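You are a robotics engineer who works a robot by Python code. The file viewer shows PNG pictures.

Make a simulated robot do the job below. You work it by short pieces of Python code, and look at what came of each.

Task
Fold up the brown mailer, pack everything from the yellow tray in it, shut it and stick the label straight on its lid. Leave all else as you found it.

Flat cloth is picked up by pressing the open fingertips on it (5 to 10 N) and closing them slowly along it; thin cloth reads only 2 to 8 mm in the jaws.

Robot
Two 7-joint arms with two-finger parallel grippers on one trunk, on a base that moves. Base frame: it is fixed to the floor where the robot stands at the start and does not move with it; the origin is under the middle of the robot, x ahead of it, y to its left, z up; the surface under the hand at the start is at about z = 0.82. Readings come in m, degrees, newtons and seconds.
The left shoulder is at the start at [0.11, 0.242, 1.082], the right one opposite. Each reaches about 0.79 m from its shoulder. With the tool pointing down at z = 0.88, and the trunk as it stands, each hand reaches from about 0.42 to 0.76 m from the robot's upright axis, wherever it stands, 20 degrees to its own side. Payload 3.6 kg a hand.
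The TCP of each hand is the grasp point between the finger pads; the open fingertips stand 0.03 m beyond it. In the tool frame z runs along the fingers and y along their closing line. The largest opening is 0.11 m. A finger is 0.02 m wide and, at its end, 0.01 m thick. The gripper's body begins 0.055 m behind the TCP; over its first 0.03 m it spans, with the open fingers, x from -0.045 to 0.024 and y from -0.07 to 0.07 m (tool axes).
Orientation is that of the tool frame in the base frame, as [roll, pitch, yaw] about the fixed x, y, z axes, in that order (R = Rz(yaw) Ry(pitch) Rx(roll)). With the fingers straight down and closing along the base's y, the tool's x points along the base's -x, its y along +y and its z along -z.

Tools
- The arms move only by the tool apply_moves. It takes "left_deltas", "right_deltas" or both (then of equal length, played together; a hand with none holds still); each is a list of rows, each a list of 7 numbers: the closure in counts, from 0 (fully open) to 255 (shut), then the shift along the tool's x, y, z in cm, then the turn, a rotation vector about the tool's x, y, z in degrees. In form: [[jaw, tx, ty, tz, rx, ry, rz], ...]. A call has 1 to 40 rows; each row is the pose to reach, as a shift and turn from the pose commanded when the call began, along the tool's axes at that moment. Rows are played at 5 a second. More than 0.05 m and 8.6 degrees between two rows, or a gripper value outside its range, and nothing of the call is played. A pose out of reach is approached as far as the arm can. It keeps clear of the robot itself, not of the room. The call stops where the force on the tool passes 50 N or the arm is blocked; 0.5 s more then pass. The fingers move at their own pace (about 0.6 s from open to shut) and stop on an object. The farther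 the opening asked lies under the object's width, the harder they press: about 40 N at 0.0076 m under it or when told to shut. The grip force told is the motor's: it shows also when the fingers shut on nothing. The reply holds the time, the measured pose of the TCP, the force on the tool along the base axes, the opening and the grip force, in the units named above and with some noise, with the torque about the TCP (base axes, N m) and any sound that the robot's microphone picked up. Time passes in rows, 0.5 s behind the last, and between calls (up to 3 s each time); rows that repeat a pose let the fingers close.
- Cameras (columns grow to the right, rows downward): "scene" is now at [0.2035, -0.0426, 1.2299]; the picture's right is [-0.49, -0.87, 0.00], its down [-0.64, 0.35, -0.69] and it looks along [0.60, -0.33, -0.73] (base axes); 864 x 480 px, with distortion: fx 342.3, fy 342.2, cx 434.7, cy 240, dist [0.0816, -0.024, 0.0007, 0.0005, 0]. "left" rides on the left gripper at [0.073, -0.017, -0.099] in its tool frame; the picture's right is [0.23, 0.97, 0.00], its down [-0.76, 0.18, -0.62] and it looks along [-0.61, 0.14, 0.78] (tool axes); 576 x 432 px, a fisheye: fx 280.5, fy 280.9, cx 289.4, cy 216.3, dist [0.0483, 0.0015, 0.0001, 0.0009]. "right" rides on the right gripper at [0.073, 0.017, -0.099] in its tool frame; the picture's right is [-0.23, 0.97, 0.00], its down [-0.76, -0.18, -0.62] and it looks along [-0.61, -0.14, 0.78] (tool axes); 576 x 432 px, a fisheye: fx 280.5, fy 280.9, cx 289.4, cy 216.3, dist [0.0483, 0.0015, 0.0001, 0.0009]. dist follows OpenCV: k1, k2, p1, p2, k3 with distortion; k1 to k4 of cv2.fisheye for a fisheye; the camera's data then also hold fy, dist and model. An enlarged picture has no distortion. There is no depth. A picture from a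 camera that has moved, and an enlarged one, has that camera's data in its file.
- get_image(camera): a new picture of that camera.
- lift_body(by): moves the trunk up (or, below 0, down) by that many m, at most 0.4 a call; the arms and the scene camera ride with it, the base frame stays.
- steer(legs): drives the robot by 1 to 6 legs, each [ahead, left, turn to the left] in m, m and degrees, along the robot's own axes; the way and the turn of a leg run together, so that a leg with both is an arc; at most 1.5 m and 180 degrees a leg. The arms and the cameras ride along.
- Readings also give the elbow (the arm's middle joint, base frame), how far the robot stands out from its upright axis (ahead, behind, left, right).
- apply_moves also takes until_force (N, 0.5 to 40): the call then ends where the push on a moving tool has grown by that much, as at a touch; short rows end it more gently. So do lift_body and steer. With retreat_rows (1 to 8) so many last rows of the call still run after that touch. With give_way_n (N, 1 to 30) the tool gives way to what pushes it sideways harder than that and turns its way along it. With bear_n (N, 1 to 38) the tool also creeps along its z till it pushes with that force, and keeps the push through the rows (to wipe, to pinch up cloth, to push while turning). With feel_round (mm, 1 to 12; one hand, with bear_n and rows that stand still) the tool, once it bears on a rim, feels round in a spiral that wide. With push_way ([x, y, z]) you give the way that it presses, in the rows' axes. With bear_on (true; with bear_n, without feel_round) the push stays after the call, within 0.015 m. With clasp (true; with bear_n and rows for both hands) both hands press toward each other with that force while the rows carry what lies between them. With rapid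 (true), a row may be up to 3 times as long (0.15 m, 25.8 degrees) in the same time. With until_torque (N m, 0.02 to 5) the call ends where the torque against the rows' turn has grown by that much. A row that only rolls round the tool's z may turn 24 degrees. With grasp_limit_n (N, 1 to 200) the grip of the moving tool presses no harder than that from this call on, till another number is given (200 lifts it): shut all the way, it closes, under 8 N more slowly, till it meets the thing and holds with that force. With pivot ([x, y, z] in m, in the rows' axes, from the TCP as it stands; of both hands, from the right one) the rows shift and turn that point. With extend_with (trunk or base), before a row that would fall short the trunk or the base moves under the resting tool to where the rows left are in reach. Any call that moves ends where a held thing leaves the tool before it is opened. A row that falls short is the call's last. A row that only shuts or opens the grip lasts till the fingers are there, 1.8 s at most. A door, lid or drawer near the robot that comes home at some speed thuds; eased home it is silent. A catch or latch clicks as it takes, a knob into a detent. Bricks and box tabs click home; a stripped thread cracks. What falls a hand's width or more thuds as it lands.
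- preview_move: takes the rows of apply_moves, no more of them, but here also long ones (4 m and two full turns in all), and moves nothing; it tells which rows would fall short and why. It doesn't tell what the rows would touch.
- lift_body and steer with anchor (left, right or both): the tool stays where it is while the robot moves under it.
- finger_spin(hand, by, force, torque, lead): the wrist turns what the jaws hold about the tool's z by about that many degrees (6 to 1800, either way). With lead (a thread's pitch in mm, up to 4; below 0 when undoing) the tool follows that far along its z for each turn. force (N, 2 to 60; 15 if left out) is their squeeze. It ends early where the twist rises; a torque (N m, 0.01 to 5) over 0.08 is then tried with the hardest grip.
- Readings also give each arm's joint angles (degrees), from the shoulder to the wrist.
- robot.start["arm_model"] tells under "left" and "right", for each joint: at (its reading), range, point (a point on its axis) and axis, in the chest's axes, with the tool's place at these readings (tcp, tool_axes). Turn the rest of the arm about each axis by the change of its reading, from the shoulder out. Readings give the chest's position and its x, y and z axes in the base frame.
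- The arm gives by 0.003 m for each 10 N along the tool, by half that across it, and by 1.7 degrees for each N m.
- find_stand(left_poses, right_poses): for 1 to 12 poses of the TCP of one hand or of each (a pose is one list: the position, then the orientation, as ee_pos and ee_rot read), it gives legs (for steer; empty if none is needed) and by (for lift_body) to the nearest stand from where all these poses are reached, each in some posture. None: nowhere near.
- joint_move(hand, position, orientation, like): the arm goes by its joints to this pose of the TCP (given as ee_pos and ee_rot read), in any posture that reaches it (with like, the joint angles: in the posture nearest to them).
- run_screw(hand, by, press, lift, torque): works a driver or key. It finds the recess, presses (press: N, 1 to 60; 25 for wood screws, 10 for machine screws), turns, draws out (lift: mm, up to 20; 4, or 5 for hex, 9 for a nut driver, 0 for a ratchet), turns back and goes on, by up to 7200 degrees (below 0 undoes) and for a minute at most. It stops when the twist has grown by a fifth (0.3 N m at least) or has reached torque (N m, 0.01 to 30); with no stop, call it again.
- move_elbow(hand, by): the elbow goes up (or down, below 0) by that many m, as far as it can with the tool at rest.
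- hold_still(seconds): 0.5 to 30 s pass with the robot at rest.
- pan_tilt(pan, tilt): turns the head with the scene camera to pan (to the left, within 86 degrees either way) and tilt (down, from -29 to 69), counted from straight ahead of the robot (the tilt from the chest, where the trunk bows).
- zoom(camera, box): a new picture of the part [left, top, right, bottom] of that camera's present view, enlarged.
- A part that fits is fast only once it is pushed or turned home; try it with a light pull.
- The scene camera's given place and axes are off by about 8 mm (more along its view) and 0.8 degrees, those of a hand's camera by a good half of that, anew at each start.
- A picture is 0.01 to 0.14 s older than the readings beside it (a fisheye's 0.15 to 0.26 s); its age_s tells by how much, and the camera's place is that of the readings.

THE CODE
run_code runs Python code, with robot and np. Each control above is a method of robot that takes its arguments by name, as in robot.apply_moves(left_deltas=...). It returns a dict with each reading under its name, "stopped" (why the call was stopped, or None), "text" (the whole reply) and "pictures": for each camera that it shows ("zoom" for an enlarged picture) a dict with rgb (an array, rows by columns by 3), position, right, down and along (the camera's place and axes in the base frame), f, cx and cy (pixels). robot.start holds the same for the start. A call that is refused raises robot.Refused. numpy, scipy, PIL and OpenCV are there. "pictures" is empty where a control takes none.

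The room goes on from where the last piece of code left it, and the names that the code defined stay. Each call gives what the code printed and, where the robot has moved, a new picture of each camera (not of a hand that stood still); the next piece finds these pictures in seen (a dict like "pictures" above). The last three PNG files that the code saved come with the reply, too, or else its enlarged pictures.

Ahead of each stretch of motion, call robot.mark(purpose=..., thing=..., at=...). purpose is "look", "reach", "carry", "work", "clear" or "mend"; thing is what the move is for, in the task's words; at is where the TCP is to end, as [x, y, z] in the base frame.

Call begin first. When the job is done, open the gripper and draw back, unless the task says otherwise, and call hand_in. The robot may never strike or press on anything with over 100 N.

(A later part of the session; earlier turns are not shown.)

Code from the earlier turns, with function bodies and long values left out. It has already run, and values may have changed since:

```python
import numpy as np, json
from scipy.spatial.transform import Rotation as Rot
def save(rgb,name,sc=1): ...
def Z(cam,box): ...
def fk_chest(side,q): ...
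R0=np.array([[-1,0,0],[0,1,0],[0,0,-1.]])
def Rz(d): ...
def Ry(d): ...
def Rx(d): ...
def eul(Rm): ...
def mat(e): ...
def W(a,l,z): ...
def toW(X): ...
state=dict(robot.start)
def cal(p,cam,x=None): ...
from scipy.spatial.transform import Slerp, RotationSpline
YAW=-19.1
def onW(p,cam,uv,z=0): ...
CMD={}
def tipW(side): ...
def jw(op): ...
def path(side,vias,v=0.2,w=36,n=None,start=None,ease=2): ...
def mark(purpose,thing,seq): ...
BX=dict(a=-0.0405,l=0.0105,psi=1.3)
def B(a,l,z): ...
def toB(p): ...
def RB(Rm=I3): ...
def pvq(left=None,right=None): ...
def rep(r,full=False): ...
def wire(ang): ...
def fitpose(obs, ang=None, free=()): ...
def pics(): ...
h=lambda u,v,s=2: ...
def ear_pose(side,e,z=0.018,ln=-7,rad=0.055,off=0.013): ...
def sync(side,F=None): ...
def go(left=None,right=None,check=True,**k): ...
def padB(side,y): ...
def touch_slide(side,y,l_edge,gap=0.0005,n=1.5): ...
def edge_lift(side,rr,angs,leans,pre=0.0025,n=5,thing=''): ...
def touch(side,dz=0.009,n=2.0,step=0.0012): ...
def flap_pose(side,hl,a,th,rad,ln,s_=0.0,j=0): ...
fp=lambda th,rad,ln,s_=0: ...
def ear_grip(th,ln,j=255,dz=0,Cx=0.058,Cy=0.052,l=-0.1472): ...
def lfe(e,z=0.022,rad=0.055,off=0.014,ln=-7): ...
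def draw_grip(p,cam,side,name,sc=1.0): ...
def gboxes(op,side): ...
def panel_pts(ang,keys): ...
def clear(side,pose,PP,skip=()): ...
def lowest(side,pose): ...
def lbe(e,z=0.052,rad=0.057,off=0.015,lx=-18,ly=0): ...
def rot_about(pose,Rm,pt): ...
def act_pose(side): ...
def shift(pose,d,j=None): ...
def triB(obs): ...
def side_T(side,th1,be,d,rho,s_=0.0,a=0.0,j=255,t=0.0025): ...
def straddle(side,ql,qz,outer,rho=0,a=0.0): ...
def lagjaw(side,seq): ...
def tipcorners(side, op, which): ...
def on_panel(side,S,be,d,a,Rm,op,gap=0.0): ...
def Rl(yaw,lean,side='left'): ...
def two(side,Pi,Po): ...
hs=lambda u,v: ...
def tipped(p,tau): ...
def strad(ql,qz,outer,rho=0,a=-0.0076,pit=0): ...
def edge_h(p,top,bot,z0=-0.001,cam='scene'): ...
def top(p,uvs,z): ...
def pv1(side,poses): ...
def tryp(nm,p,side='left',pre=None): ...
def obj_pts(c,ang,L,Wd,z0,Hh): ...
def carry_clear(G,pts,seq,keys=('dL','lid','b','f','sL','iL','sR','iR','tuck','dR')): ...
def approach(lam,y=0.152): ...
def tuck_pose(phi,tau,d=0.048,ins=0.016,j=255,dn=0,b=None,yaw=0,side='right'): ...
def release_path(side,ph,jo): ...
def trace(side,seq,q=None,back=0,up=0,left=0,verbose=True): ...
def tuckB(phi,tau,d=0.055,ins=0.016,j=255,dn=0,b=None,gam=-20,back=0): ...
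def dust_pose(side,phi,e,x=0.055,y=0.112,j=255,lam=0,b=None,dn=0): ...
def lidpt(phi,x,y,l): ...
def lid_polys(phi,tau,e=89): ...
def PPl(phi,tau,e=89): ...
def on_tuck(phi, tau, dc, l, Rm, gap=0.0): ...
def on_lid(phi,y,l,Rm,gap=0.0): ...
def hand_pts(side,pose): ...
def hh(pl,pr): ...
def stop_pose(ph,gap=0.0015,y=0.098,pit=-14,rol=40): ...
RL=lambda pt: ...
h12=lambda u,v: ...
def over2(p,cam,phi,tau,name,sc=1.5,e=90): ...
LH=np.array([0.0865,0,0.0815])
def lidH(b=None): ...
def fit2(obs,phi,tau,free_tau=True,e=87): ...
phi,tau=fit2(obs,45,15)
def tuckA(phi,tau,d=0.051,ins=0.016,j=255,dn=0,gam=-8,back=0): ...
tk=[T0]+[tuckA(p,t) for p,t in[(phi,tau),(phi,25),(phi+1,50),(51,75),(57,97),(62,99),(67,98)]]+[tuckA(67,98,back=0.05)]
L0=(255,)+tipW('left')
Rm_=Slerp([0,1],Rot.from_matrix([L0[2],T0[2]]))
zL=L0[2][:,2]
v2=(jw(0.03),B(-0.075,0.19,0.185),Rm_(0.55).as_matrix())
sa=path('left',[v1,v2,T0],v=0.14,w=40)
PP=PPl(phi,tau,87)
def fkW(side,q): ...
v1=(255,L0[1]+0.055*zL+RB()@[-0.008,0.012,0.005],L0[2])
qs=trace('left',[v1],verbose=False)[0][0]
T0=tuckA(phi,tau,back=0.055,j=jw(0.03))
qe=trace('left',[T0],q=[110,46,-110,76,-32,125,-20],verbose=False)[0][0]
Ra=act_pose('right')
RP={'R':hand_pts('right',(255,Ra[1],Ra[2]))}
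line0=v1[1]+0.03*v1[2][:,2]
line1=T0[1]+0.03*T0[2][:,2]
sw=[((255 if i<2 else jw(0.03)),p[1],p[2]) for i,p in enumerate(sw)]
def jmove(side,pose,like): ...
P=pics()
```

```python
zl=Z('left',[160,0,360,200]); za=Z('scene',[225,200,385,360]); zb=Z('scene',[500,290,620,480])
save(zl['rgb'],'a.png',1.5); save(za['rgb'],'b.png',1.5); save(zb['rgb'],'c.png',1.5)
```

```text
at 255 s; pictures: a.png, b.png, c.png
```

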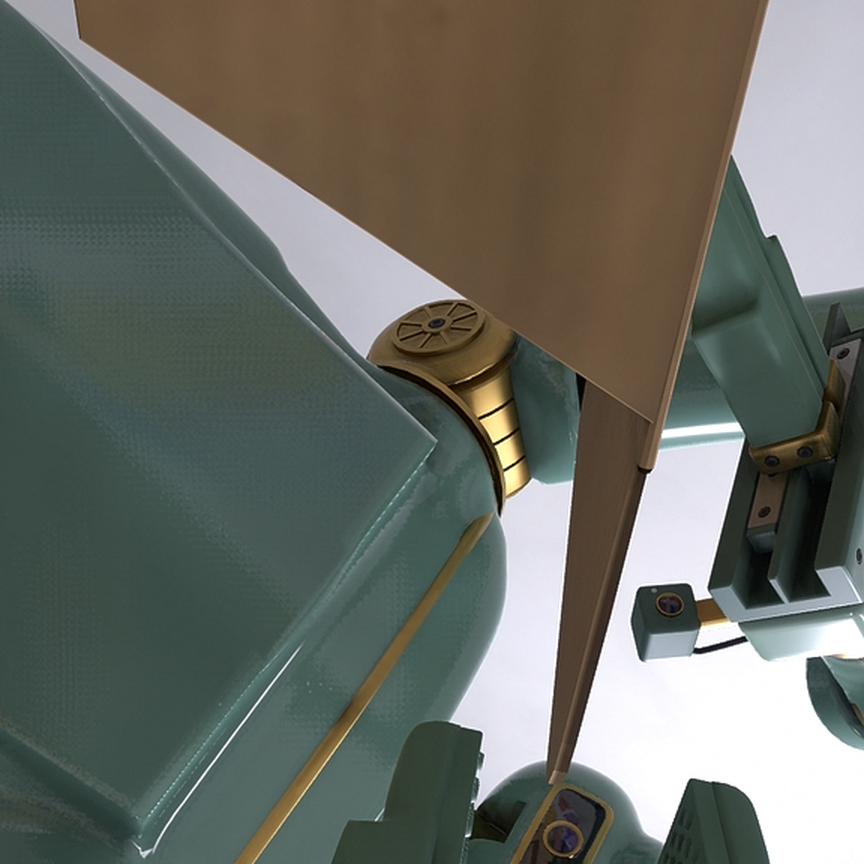

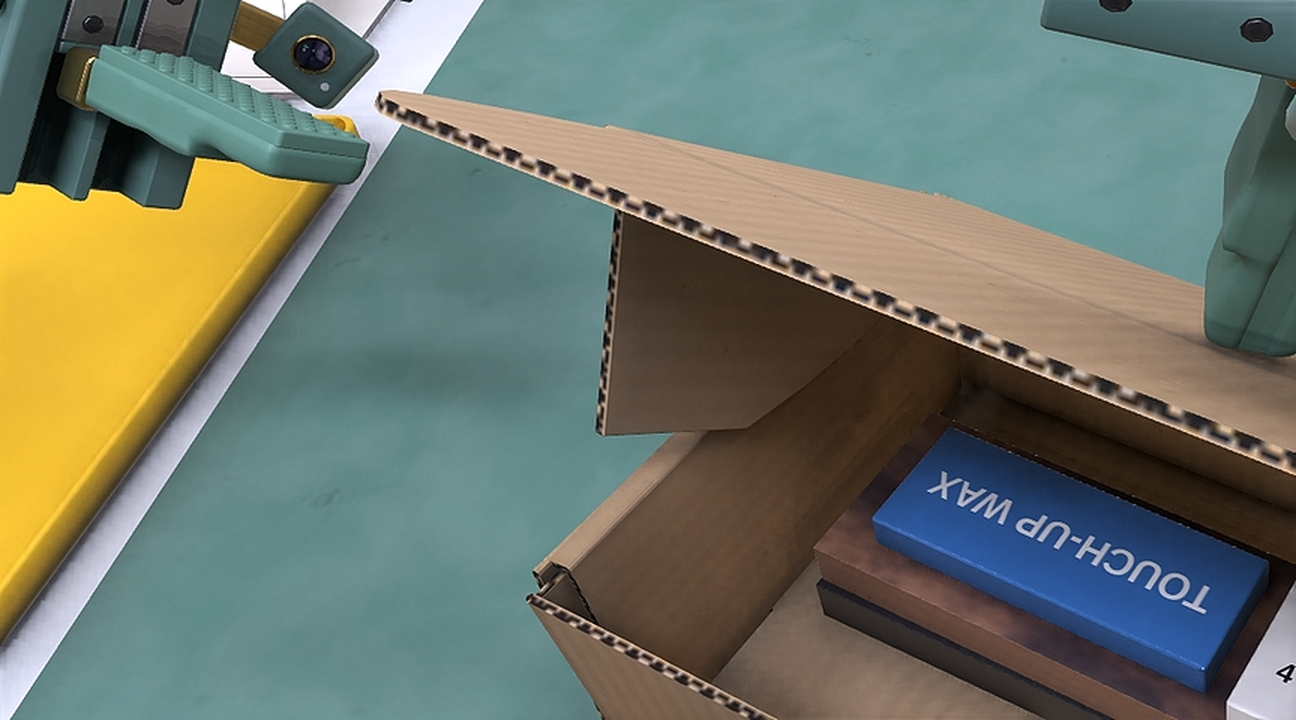

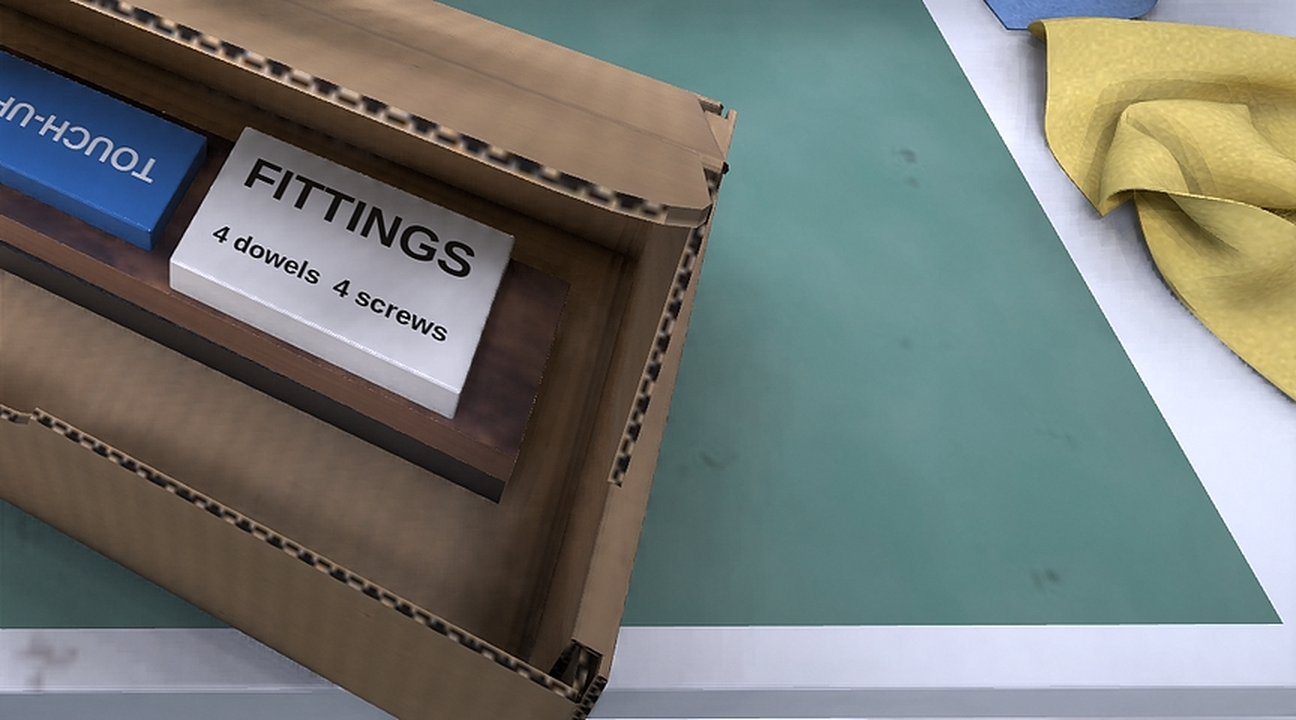

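```python
def tolid(p,phi): v=Ry(-phi).T@(np.array(p)-LH); return np.round([-v[0],v[2],v[1]],4)
c1,e1=triB([(zl,'left',hs(646,469)),(za,'scene',hs(607,128))]); c2,e2=triB([(zl,'left',hs(79,38)),(za,'scene',hs(598,433))]); c3,e3=triB([(zl,'left',hs(556,783)),(za,'scene',hs(380,105))])
print('crease',c1,e1,tolid(c1,phi)); print('flap corner',c2,e2,tolid(c2,phi)); print('tuck corner',c3,e3,tolid(c3,phi))
def onplane_l(p,cam,uv,l0):
    a_=toB(np.array(onW(p,cam,uv,0.3)).reshape(-1)); q=cal(p,cam); o=toB(toW(q['position'])); return o+(a_-o)*(l0-o[1])/(a_[1]-o[1])
for nm,uv,l0 in[('root',(648,421),0.1385),('crease',(646,469),0.1375),('corner',(79,38),0.1425),('tuckedge',(580,690),0.133)]: print(nm,tolid(onplane_l(zl,'left',hs(*uv),l0),phi))
obs=[(za,'scene',hs(530,599),'f',2),(za,'scene',hs(535,574),'sL',3),(za,'scene',hs(607,128),'lid',2),(za,'scene',hs(937,194),'b',2),(za,'scene',hs(598,433),'dL',5),(za,'scene',hs(748,427),'dL',4),
(zb,'scene',hs(578,693),'f',3),(zb,'scene',hs(606,682),'sR',3),(zb,'scene',hs(735,113),'sR',2),(zb,'scene',hs(726,167),'lid',3),(zb,'scene',hs(616,484),'dR',5),(zl,'left',hs(646,469),'lid',2),(zl,'left',hs(79,38),'dL',5)]
BXs=dict(BX); LHs=LH.copy(); print(BXs,phi,tau)
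ph2,_=fit2(obs,phi,tau)
```

```text
crease [-0.0354  0.1333  0.1952] [0. 0.] [-0.0005  0.165   0.1333]
flap corner [-0.062   0.1377  0.1178] [0.0006 0.0006] [0.074  0.1311 0.1377]
tuck corner [-0.1019  0.0937  0.2598] [0.0003 0.0003] [-0.0018  0.2577  0.0937]
root [0.0014 0.1569 0.1385]
crease [-0.0001  0.1636  0.1375]
corner [0.0725 0.1308 0.1425]
tuckedge [0.0014 0.2051 0.133 ]
{'a': np.float64(-0.06798418888097145), 'l': np.float64(-0.0017198312321896963), 'psi': np.float64(-27.352328484085945)} 46.612489964232644 2.4910016165241076
fit [ -0.0684  -0.0013 -27.1031  45.855    2.491    0.0822  86.6429] res [ 0.3 -0.6 -0.1  0.5 -0.7 -0.1 -2.2  2.4 -1.8 -1.7 -3.6 -1.3  1.4  1.2  0.  -0.   0.4  0.3 -0.1 -0.7  3.   0.1  0.6 -2.7 -1.  -3.8]
at 255 s; pictures: none, as the robot has not moved
```

```python
BX.update(BXs); LH[:]=[0.0812,0,0.0842]; phi=46.6
g0=tuckA(phi,2,d=0.054,j=jw(0.014))
s=path('left',[g0],n=5,ease=1.5); s=[((jw(0.03) if i<3 else jw(0.014)),p[1],p[2]) for i,p in enumerate(s)]
s+=[tuckA(phi,2,d=0.054)]*2
mark('reach','tuck flap of the brown mailer',s)
r=go(left=s,grasp_limit_n=40)
assert 0.001<r['left_opening']<0.005
zl=Z('left',[200,60,380,240]); save(zl['rgb'],'a.png',1.2)
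roll=[tuckA(np.interp(t,[0,60,98],[phi,phi+0.5,phi+3]),t,d=0.054) for t in np.r_[4,8,np.arange(14,90,7.2),92,96,98]]
print(pvq(left=roll))
```

```text
t=257.1 stopped=None
 l tcp[-0.063   0.1606  0.2271] tip[-0.0794  0.1356  0.2299] F[ 0.8 -0.1 -0.1] T[ 0.16  0.03 -0.07] op 0.0017 gf 40.0 elb[-0.2   0.46  0.27] q[ 111   50 -108   88  -24  107   -6]
 r tcp[-0.0953 -0.016   0.2179] tip[-0.0909 -0.0083  0.1893] F[ 0.1 -1.1  1.7] T[ 0.03 -0.04  0.02] op 0.0000 gf 30.9 elb[-0.17 -0.35  0.41] q[135  25 -96 113 135 -84 112]
 >> left joints allow a turn about the tool's z of: [190.0, -200.0] | stops so far: 1, the hardest at 51 N
   mean left [0.28 0.31 0.03]
   mean right [ 0.51 -0.78  1.37]
   box tip left [-0.0732  0.1167  0.2289] planned [-0.0748  0.117   0.2292] rot err [0.1 0.3 0. ]
every row is in reach
at 257 s; pictures: scene, left, a.png
```

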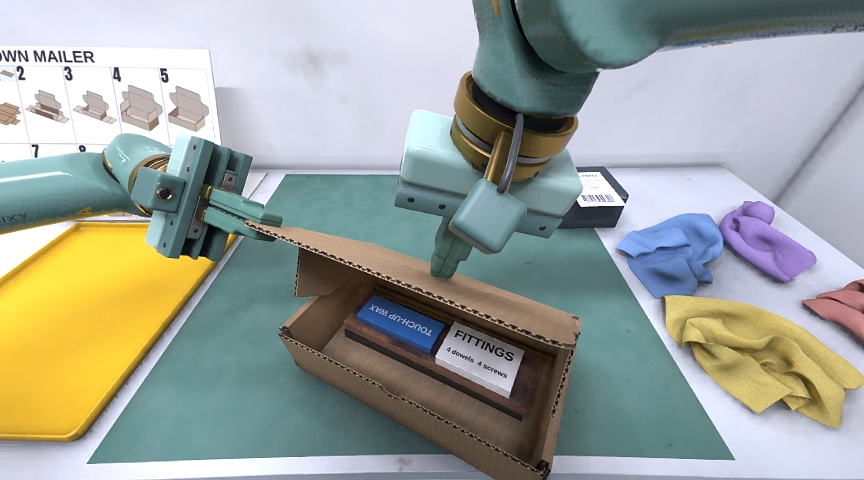

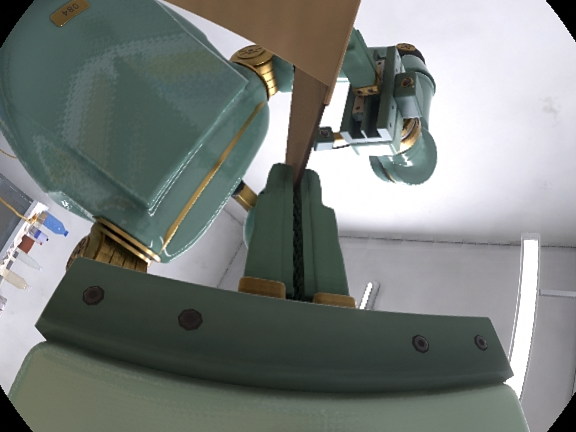

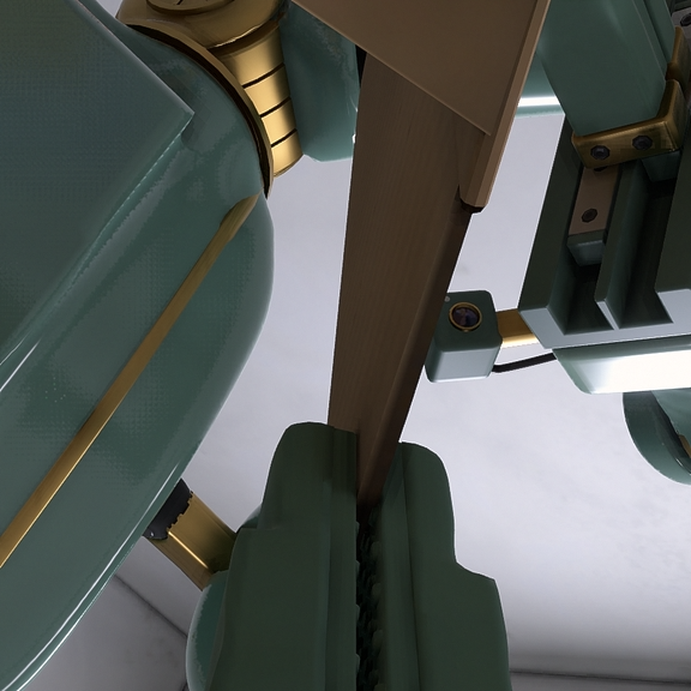

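```python
Lp=seen['left']
X,e=triB([(zl,'left',h12(475,208)),(P['left'],'left',[314.6,83.0])]); print(X,e,tolid(X,phi))
for l0 in(0.1375,0.134): print(tolid(onplane_l(zl,'left',h12(475,208),l0),phi))
print('tip',tolid(toB(act_pose('left')[1]),phi))
print('tuck edge at pad',tolid(onplane_l(zl,'left',h12(368,505),0.131),phi))
mark('work','tuck flap of the brown mailer',roll)
r=go(left=roll[:11]+[roll[10]]*2)
P=pics(); t_=np.r_[4,8,np.arange(14,90,7.2),92,96,98][10]; print(t_)
over2(P['scene'],'scene',phi+1.3,t_,'a.png',e=87); over2(P['left'],'left',phi+1.3,t_,'b.png',sc=1.8,e=87)
```

```text
[-0.0313  0.1546  0.1873] [0.0013 0.0013] [0.0024 0.1526 0.1546]
[0.0001 0.1605 0.1375]
[-0.0006  0.1619  0.134 ]
tip [0.001  0.2116 0.1167]
tuck edge at pad [0.0007 0.2027 0.131 ]
t=259.8 stopped=None
 l tcp[-0.0715  0.1648  0.1679] tip[-0.0883  0.1401  0.1657] F[-0.7 -1.3  0.8] T[0.16 0.19 0.05] op 0.0017 gf 40.3 elb[-0.21  0.47  0.23] q[ 96  52 -91  87 -43 106 -71]
 r tcp[-0.0955 -0.016   0.2176] tip[-0.0911 -0.0083  0.189 ] F[ 0.5  0.4 -2. ] T[ 0.   -0.01  0.  ] op 0.0000 gf 30.6 elb[-0.17 -0.35  0.4 ] q[134  25 -96 113 134 -84 111]
 >> left joints allow a turn about the tool's z of: [110.0, -270.0] | stops so far: 1, the hardest at 51 N
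   mean left [ 0.47 -0.14  0.39]
   mean right [0.2  0.06 0.56]
   box tip left [-0.0832  0.1166  0.1647] planned [-0.0837  0.117   0.1643] rot err [0.6 0.1 0.1]
71.6
at 260 s; pictures: scene, left, a.png, b.png
```

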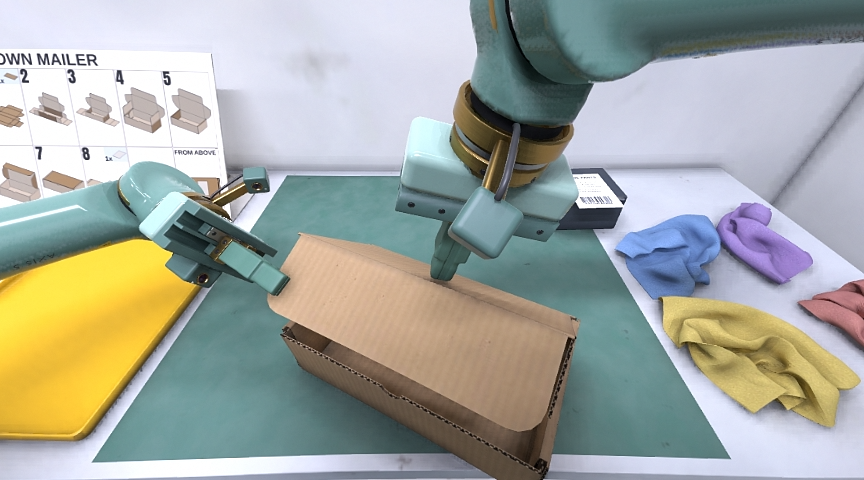

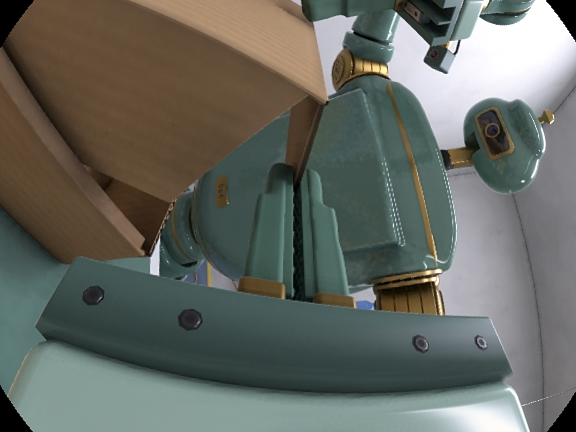

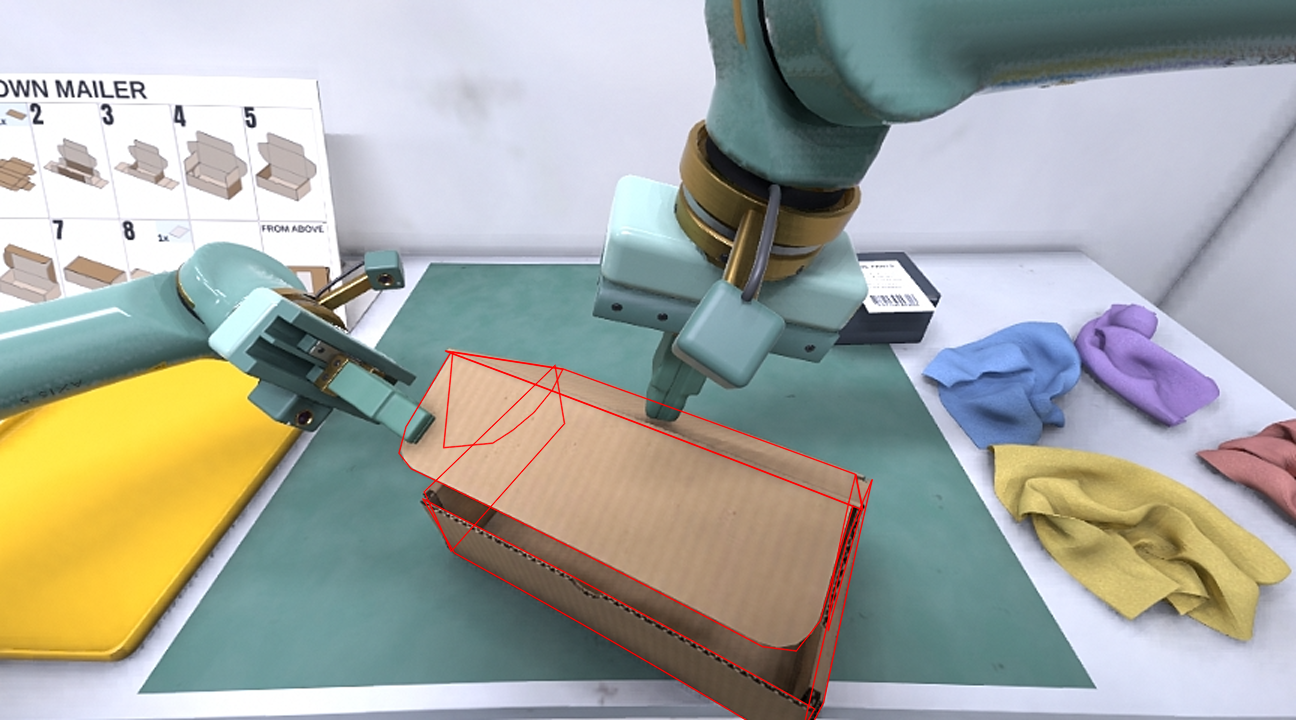

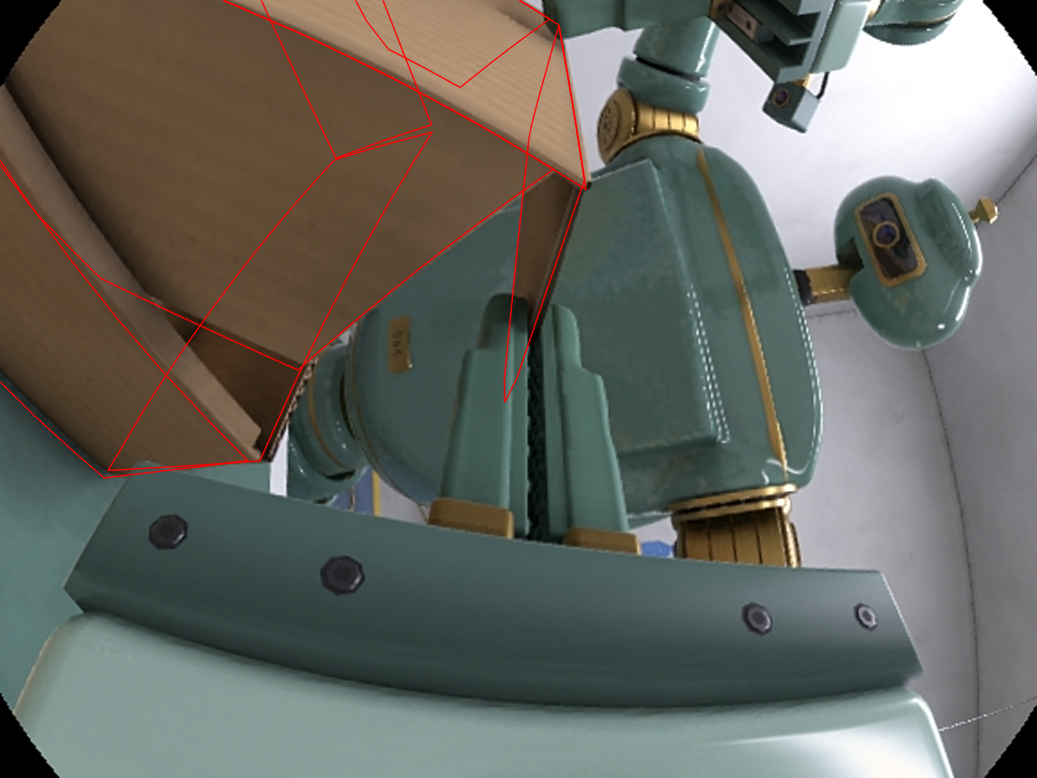

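```python
RR=lambda pt:Rz(26)@Ry(pt)@Rx(10)
K=[(48.5,78),(49.5,85),(51,91),(53,96),(55,99),(57,100.5),(58.5,101)]
sl=[tuckA(p,t,d=0.054) for p,t in K]
sr=[on_lid(p,y,-0.016,RR(pt),gap=0.003) for (p,t),y,pt in zip(K,np.linspace(0.147,0.132,7),np.linspace(-7,0,7))]
print(toB(tipW('right')[0]),toB(sr[0][1]))
print(pvq(sl+[tuckA(63,101,d=0.054),tuckA(66,100,d=0.054),tuckA(66,100,d=0.054,back=0.05)],sr+[on_lid(66,0.132,-0.016,RR(0))]*3+[on_lid(80,0.132,-0.016,RR(0)),on_lid(92,0.132,-0.016,RR(0))])[:400])
for p,t in[(58.5,101),(62,101),(63,101),(66,100)]: print(p,t,np.round(lid_polys(p,t)['tuck'][3],4),clear('left',tuckA(p,t,d=0.054,j=250),PPl(p,t,87),skip=[('f-','tuck'),('f+','tuck')]))
mark('work','lid of the brown mailer',sl)
r=go(sl+[sl[-1]]*2,sr+[sr[-1]]*2)
P=pics(); zl=Z('left',[150,90,370,310]); over2(P['scene'],'scene',58.5,101,'a.png',e=87); over2(zl,'left',58.5,101,'b.png',sc=1.5,e=87)
```

```text
[-0.0162 -0.0152  0.1881] [-0.0208 -0.016   0.1907]
every row is in reach
58.5 101 [-0.081  -0.113   0.0961] [(0.8, 'f-', 'dL'), (2.0, 'f-t', 'dL')]
62 101 [-0.0814 -0.113   0.0862] [(0.8, 'f-', 'dL'), (2.0, 'f-t', 'dL')]
63 101 [-0.0814 -0.113   0.0833] [(0.8, 'f-', 'dL'), (2.0, 'f-t', 'dL')]
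66 100 [-0.0824 -0.113   0.0751] [(0.9, 'f-', 'dL'), (2.4, 'f-', 'iL')]
t=261.8 stopped=None
 l tcp[-0.0641  0.162   0.1221] tip[-0.079   0.1362  0.1181] F[ 1.8  1.  -0.3] T[0.26 0.2  0.07] op 0.0017 gf 39.7 elb[-0.22  0.47  0.2 ] q[  88   52  -85   87  -48  100 -108]
 r tcp[-0.0993 -0.0078  0.191 ] tip[-0.099  -0.0026  0.1614] F[0.6 0.6 0.1] T[-0.03  0.02  0.  ] op 0.0000 gf 31.0 elb[-0.16 -0.32  0.4 ] q[133  20 -99 108 142 -88 111]
 >> left joints allow a turn about the tool's z of: [70.0, -310.0] | right joints allow a turn about the tool's z of: [90.0, -340.0] | stops so far: 1, the hardest at 51 N
   mean left [1.21 0.28 0.24]
   mean right [-0.02  0.15 -0.54]
   box tip left [-0.0731  0.1174  0.1171] planned [-0.0733  0.117   0.1167] rot err [0.4 0.3 0.3]
   box tip right [-0.0272 -0.0151  0.1604] planned [-0.0265 -0.016   0.1611] rot err [-0.1 -0.3 -0. ]
at 262 s; pictures: scene, right, left, a.png, b.png
```

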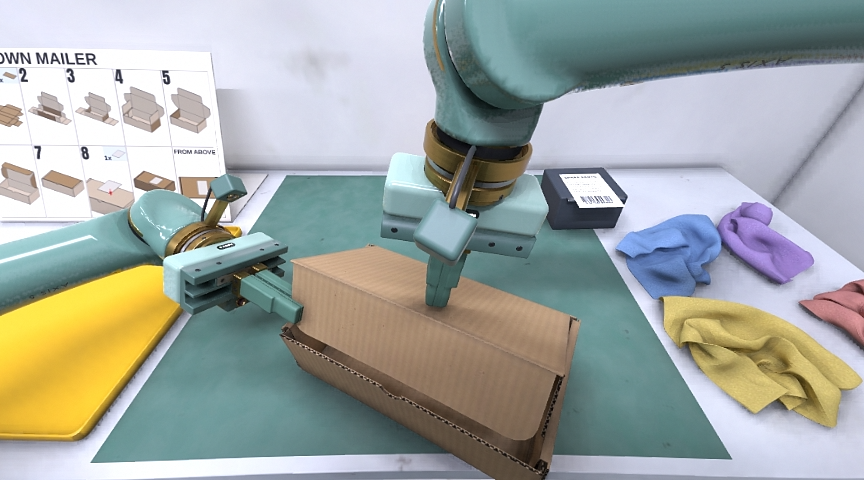

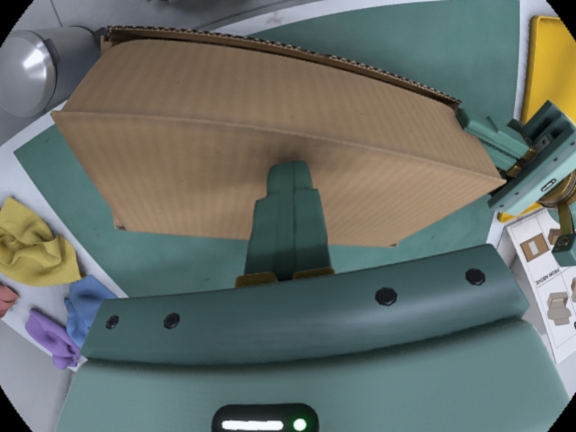

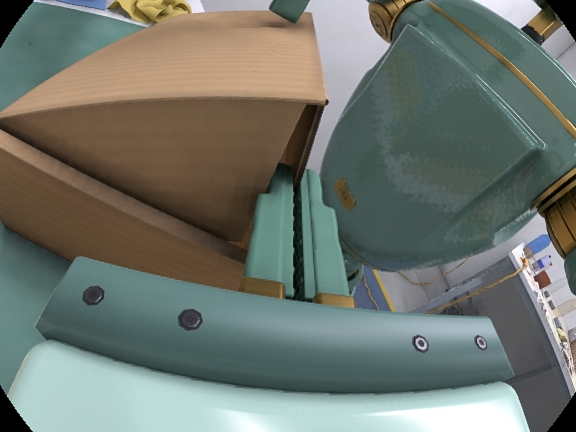

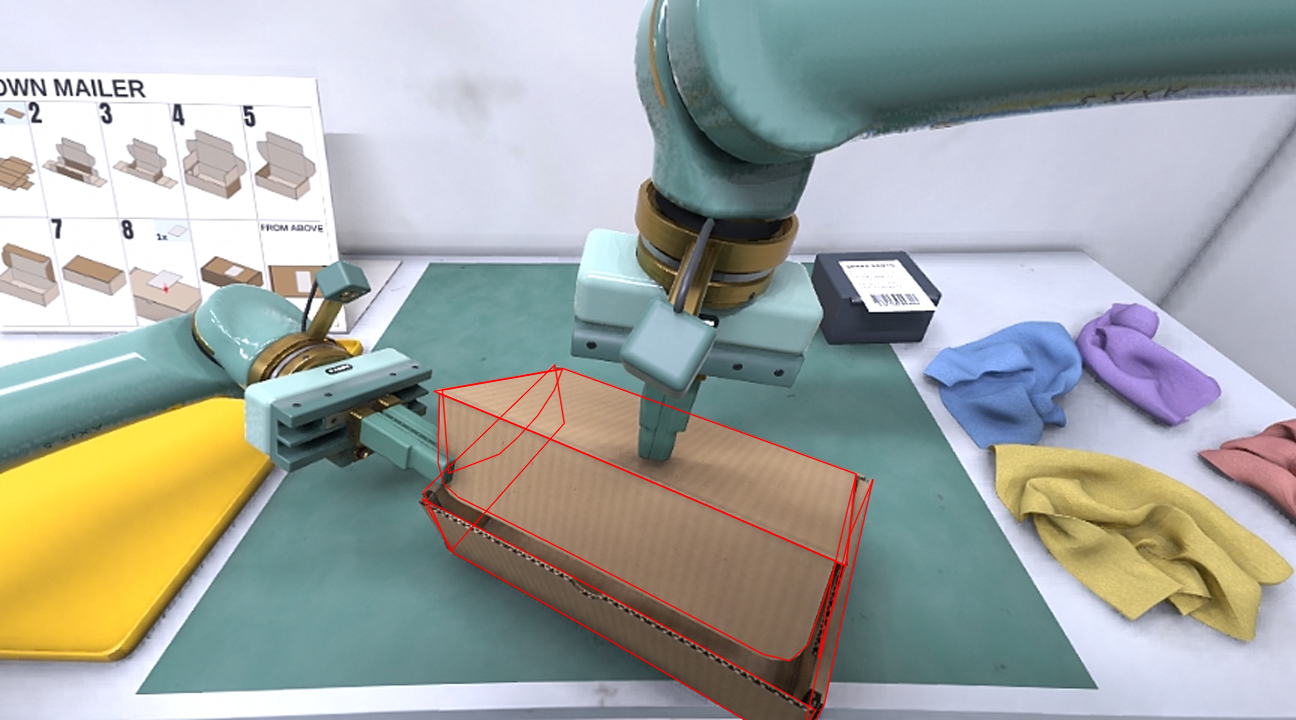

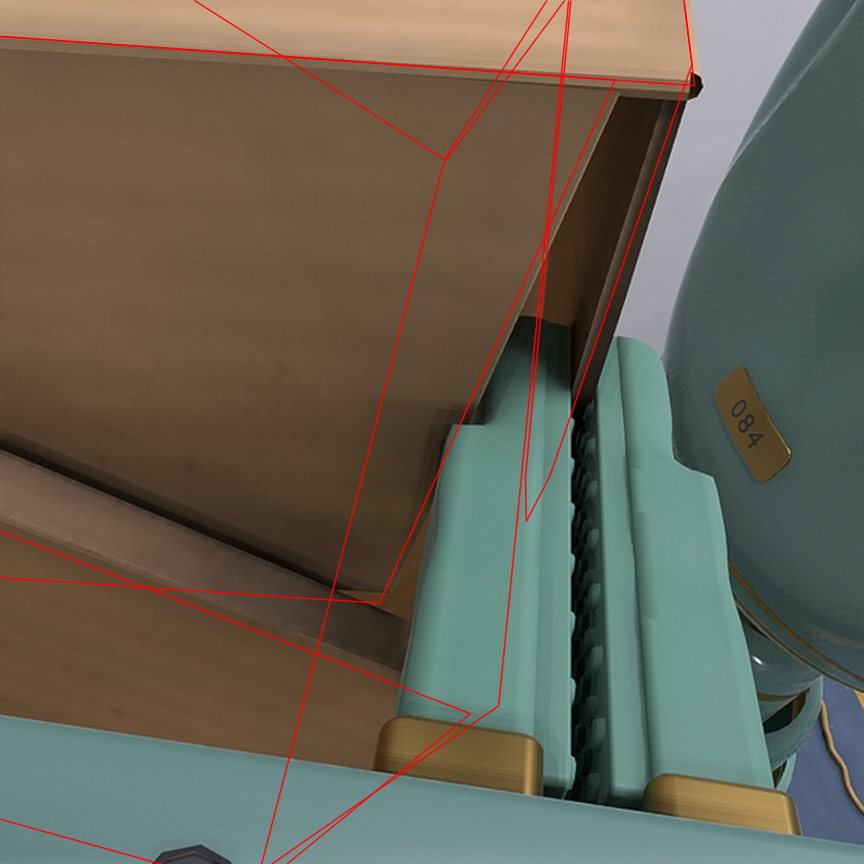

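```python
zr1=Z('right',[80,0,230,100]); zr2=Z('right',[350,40,500,140]); zs1=Z('scene',[480,390,580,480]); zs2=Z('scene',[265,295,345,375])
print(toB(toW(cal(zr1,'right')['position'])))
over2(zr1,'right',58.5,101,'a.png',e=87); over2(zr2,'right',58.5,101,'b.png',e=87); save(zs1['rgb'],'c.png',1.2)
```

```text
[-0.0901 -0.0539  0.2868]
at 262 s; pictures: a.png, b.png, c.png
```

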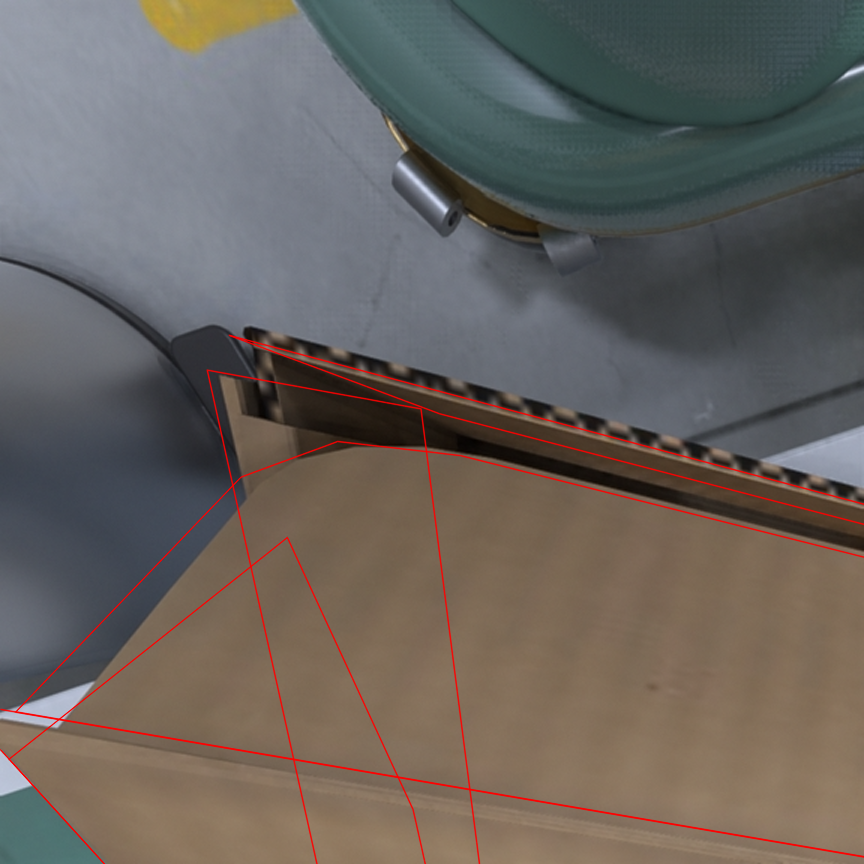

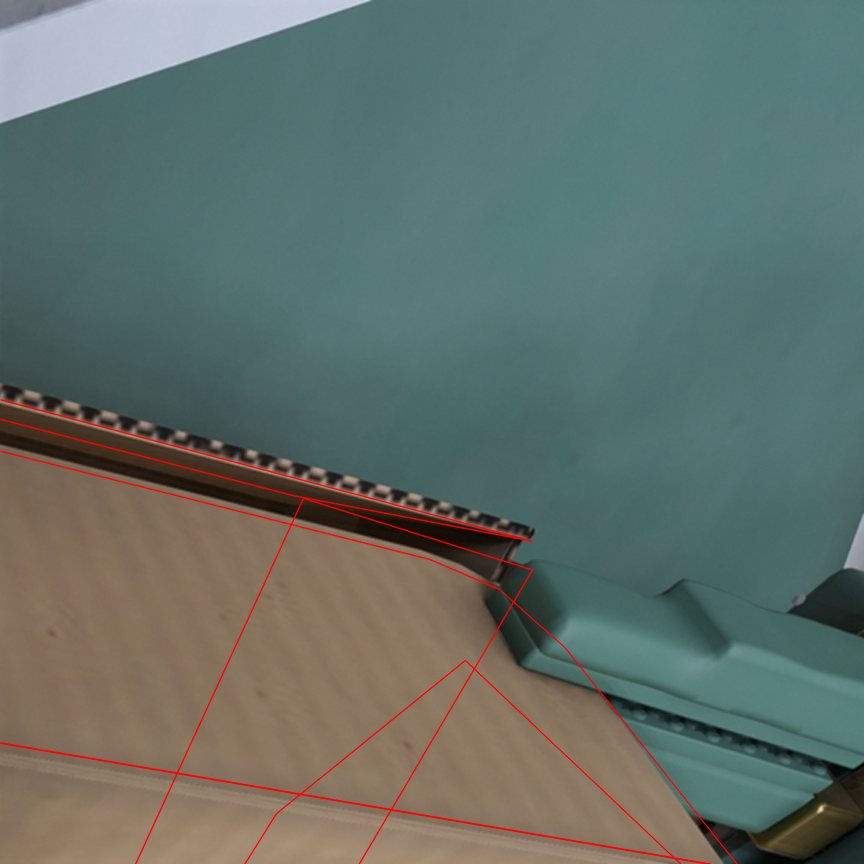

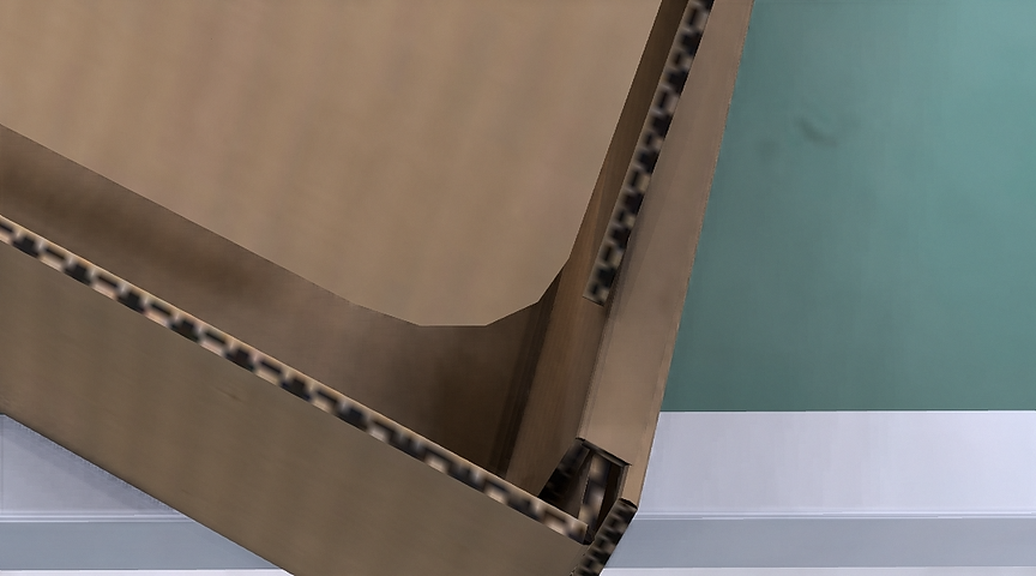

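```python
K=[(60.5,101),(62.5,101),(64.5,100.7),(66,100.3)]
sl=[tuckA(p,t,d=0.054) for p,t in K]
sr=[on_lid(p,0.132,-0.016,RR(0),gap=g) for (p,t),g in zip(K,(0.003,0.002,0.001,-0.0005))]
mark('work','tuck flap of the brown mailer',sl)
r=go(sl+[sl[-1]]*2,sr+[sr[-1]]*2)
zs=Z('scene',[260,250,600,480]); save(zs['rgb'],'a.png',1.5); zl=Z('left',[150,0,370,310]); save(zl['rgb'],'b.png',1.3)
```

```text
t=263.2 stopped=None
 l tcp[-0.0685  0.1635  0.1016] tip[-0.0829  0.1376  0.0975] F[-0.4  1.4 -0.7] T[0.25 0.13 0.15] op 0.0012 gf 40.3 elb[-0.22  0.47  0.19] q[  84   52  -84   87  -49   99 -116]
 r tcp[-0.1084 -0.0035  0.1731] tip[-0.1081  0.0016  0.1435] F[ 1.4 -0.7  2.3] T[-0.06  0.02 -0.02] op 0.0000 gf 31.2 elb[-0.16 -0.32  0.39] q[ 131   19 -100  110  138  -85  112]
 >> left joints allow a turn about the tool's z of: [60.0, -320.0] | right joints allow a turn about the tool's z of: [90.0, -340.0] | stops so far: 1, the hardest at 51 N
   mean left [ 0.54  1.36 -0.43]
   mean right [ 0.07 -1.01  2.58]
   box tip left [-0.0773  0.1168  0.0965] planned [-0.0768  0.117   0.0964] rot err [0.3 0.3 0.2]
   box tip right [-0.0372 -0.0155  0.1425] planned [-0.0376 -0.016   0.1418] rot err [-0.1 -0.3 -0. ]
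at 263 s; pictures: scene, right, left, a.png, b.png
```

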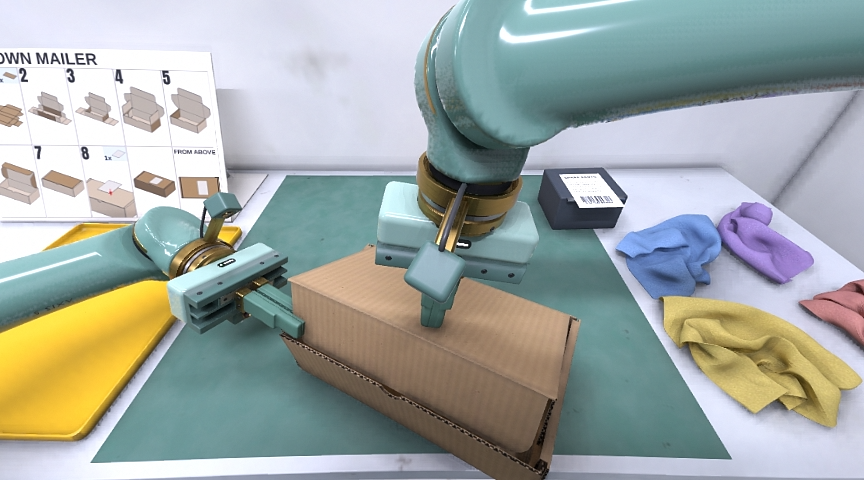

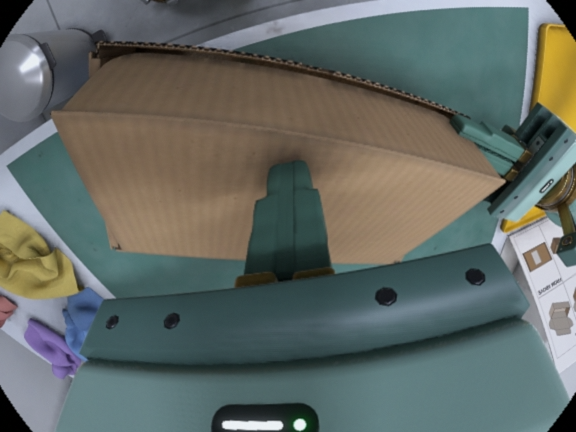

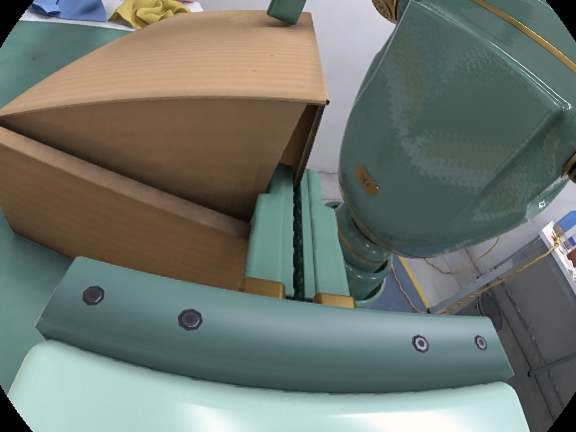

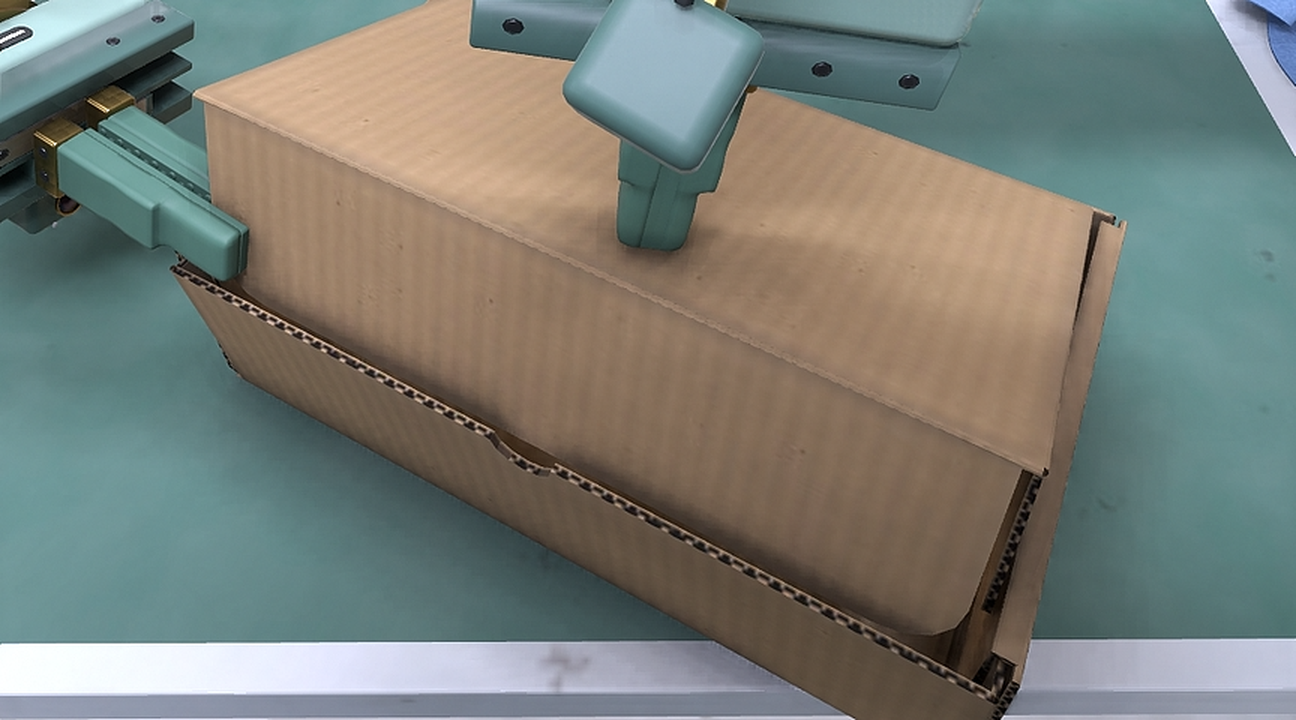

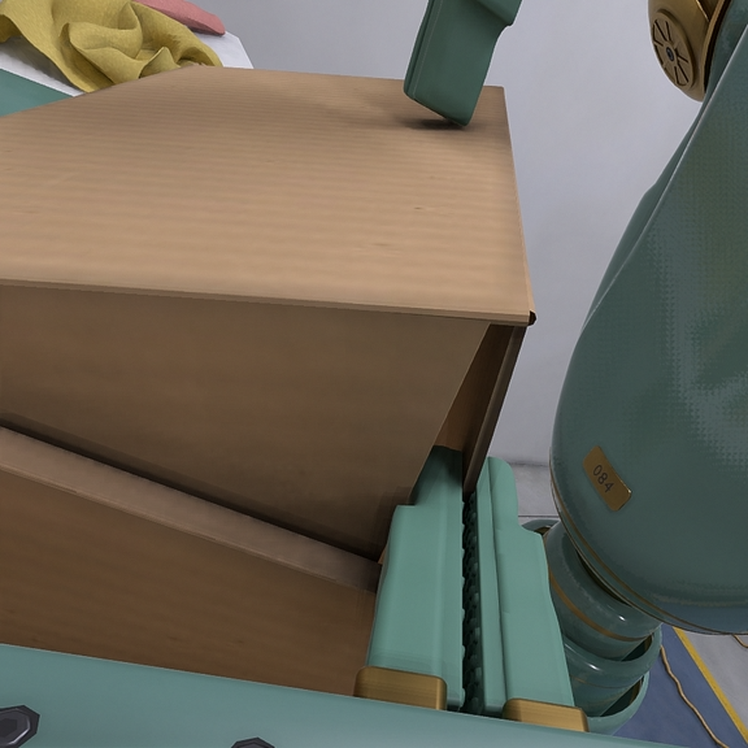

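```python
jo=jw(0.009)
l0=tuckA(66,100.3,d=0.054,j=255,dn=0.0012); l1=tuckA(66,100.3,d=0.053,j=jo,dn=0.0035)
l2=tuckA(66,100.3,d=0.05,j=jo,dn=0.004,back=0.03); l3=tuckA(66,100.3,d=0.035,j=jo,dn=0.004,back=0.065)
sl=[l0,l1,l1]+path('left',[l2,l3],start=l1,n=5,ease=1.5)
r0=on_lid(66.5,0.132,-0.016,RR(0),gap=-0.0005)
sr=[r0]*len(sl)
mark('clear','tuck flap of the brown mailer',sl)
r=go(sl,sr)
zs=Z('scene',[260,250,600,480]); save(zs['rgb'],'a.png',1.2)
sr=path('right',[on_lid(p,0.132,-0.016,RR(0),gap=-0.001) for p in(72,78,84,90.5)],v=0.05,ease=2)
mark('work','lid of the brown mailer',sr)
r=go(right=sr+[sr[-1]]*2)
P=pics(); zs=Z('scene',[260,250,600,480]); save(zs['rgb'],'b.png',1.5); save(P['left']['rgb'],'c.png',1.8)
```

```text
t=265.8 stopped=None
 l tcp[-0.0385  0.2189  0.1288] tip[-0.053   0.193   0.1248] F[-0.9  0.2 -0.8] T[-0.03 -0.02  0.01] op 0.0097 gf 0.2 elb[-0.22  0.47  0.21] q[  89   52  -85   74  -55  116 -126]
 r tcp[-0.1107 -0.0052  0.1717] tip[-0.1104  0.      0.1422] F[-0.1  0.5  3.5] T[-0.01  0.02 -0.01] op 0.0000 gf 30.8 elb[-0.16 -0.32  0.39] q[ 131   20 -100  110  138  -84  112]
 >> left joints allow a turn about the tool's z of: [50.0, -320.0] | right joints allow a turn about the tool's z of: [90.0, -340.0] | stops so far: 1, the hardest at 51 N
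   box tip left [-0.0762  0.1798  0.1238] planned [-0.0741  0.1814  0.1246] rot err [-0.1 -0.  -0.1]
   box tip right [-0.0385 -0.0179  0.1412] planned [-0.0382 -0.016   0.1407] rot err [-0.  -0.3 -0.1]
t=267.9 stopped=None
 l tcp[-0.0386  0.219   0.1289] tip[-0.0531  0.193   0.1249] F[-0.3  0.3  0.5] T[ 0.01  0.03 -0.03] op 0.0097 gf 0.0 elb[-0.22  0.47  0.21] q[  89   52  -85   74  -55  116 -126]
 r tcp[-0.1213  0.0013  0.1181] tip[-0.121   0.0065  0.0885] F[-0.7 -0.2  3.3] T[-0.01  0.04  0.02] op 0.0000 gf 30.9 elb[-0.14 -0.31  0.37] q[ 126   18 -103  114  128  -78  116]
 >> right joints allow a turn about the tool's z of: [100.0, -330.0] | stops so far: 1, the hardest at 51 N
   mean left [0.26 0.23 0.24]
   mean right [-0.87 -0.34  2.74]
   box tip right [-0.0508 -0.0171  0.0875] planned [-0.0508 -0.016   0.0849] rot err [-0.1 -0.4 -0. ]
at 268 s; pictures: scene, right, left, a.png, b.png, c.png
```

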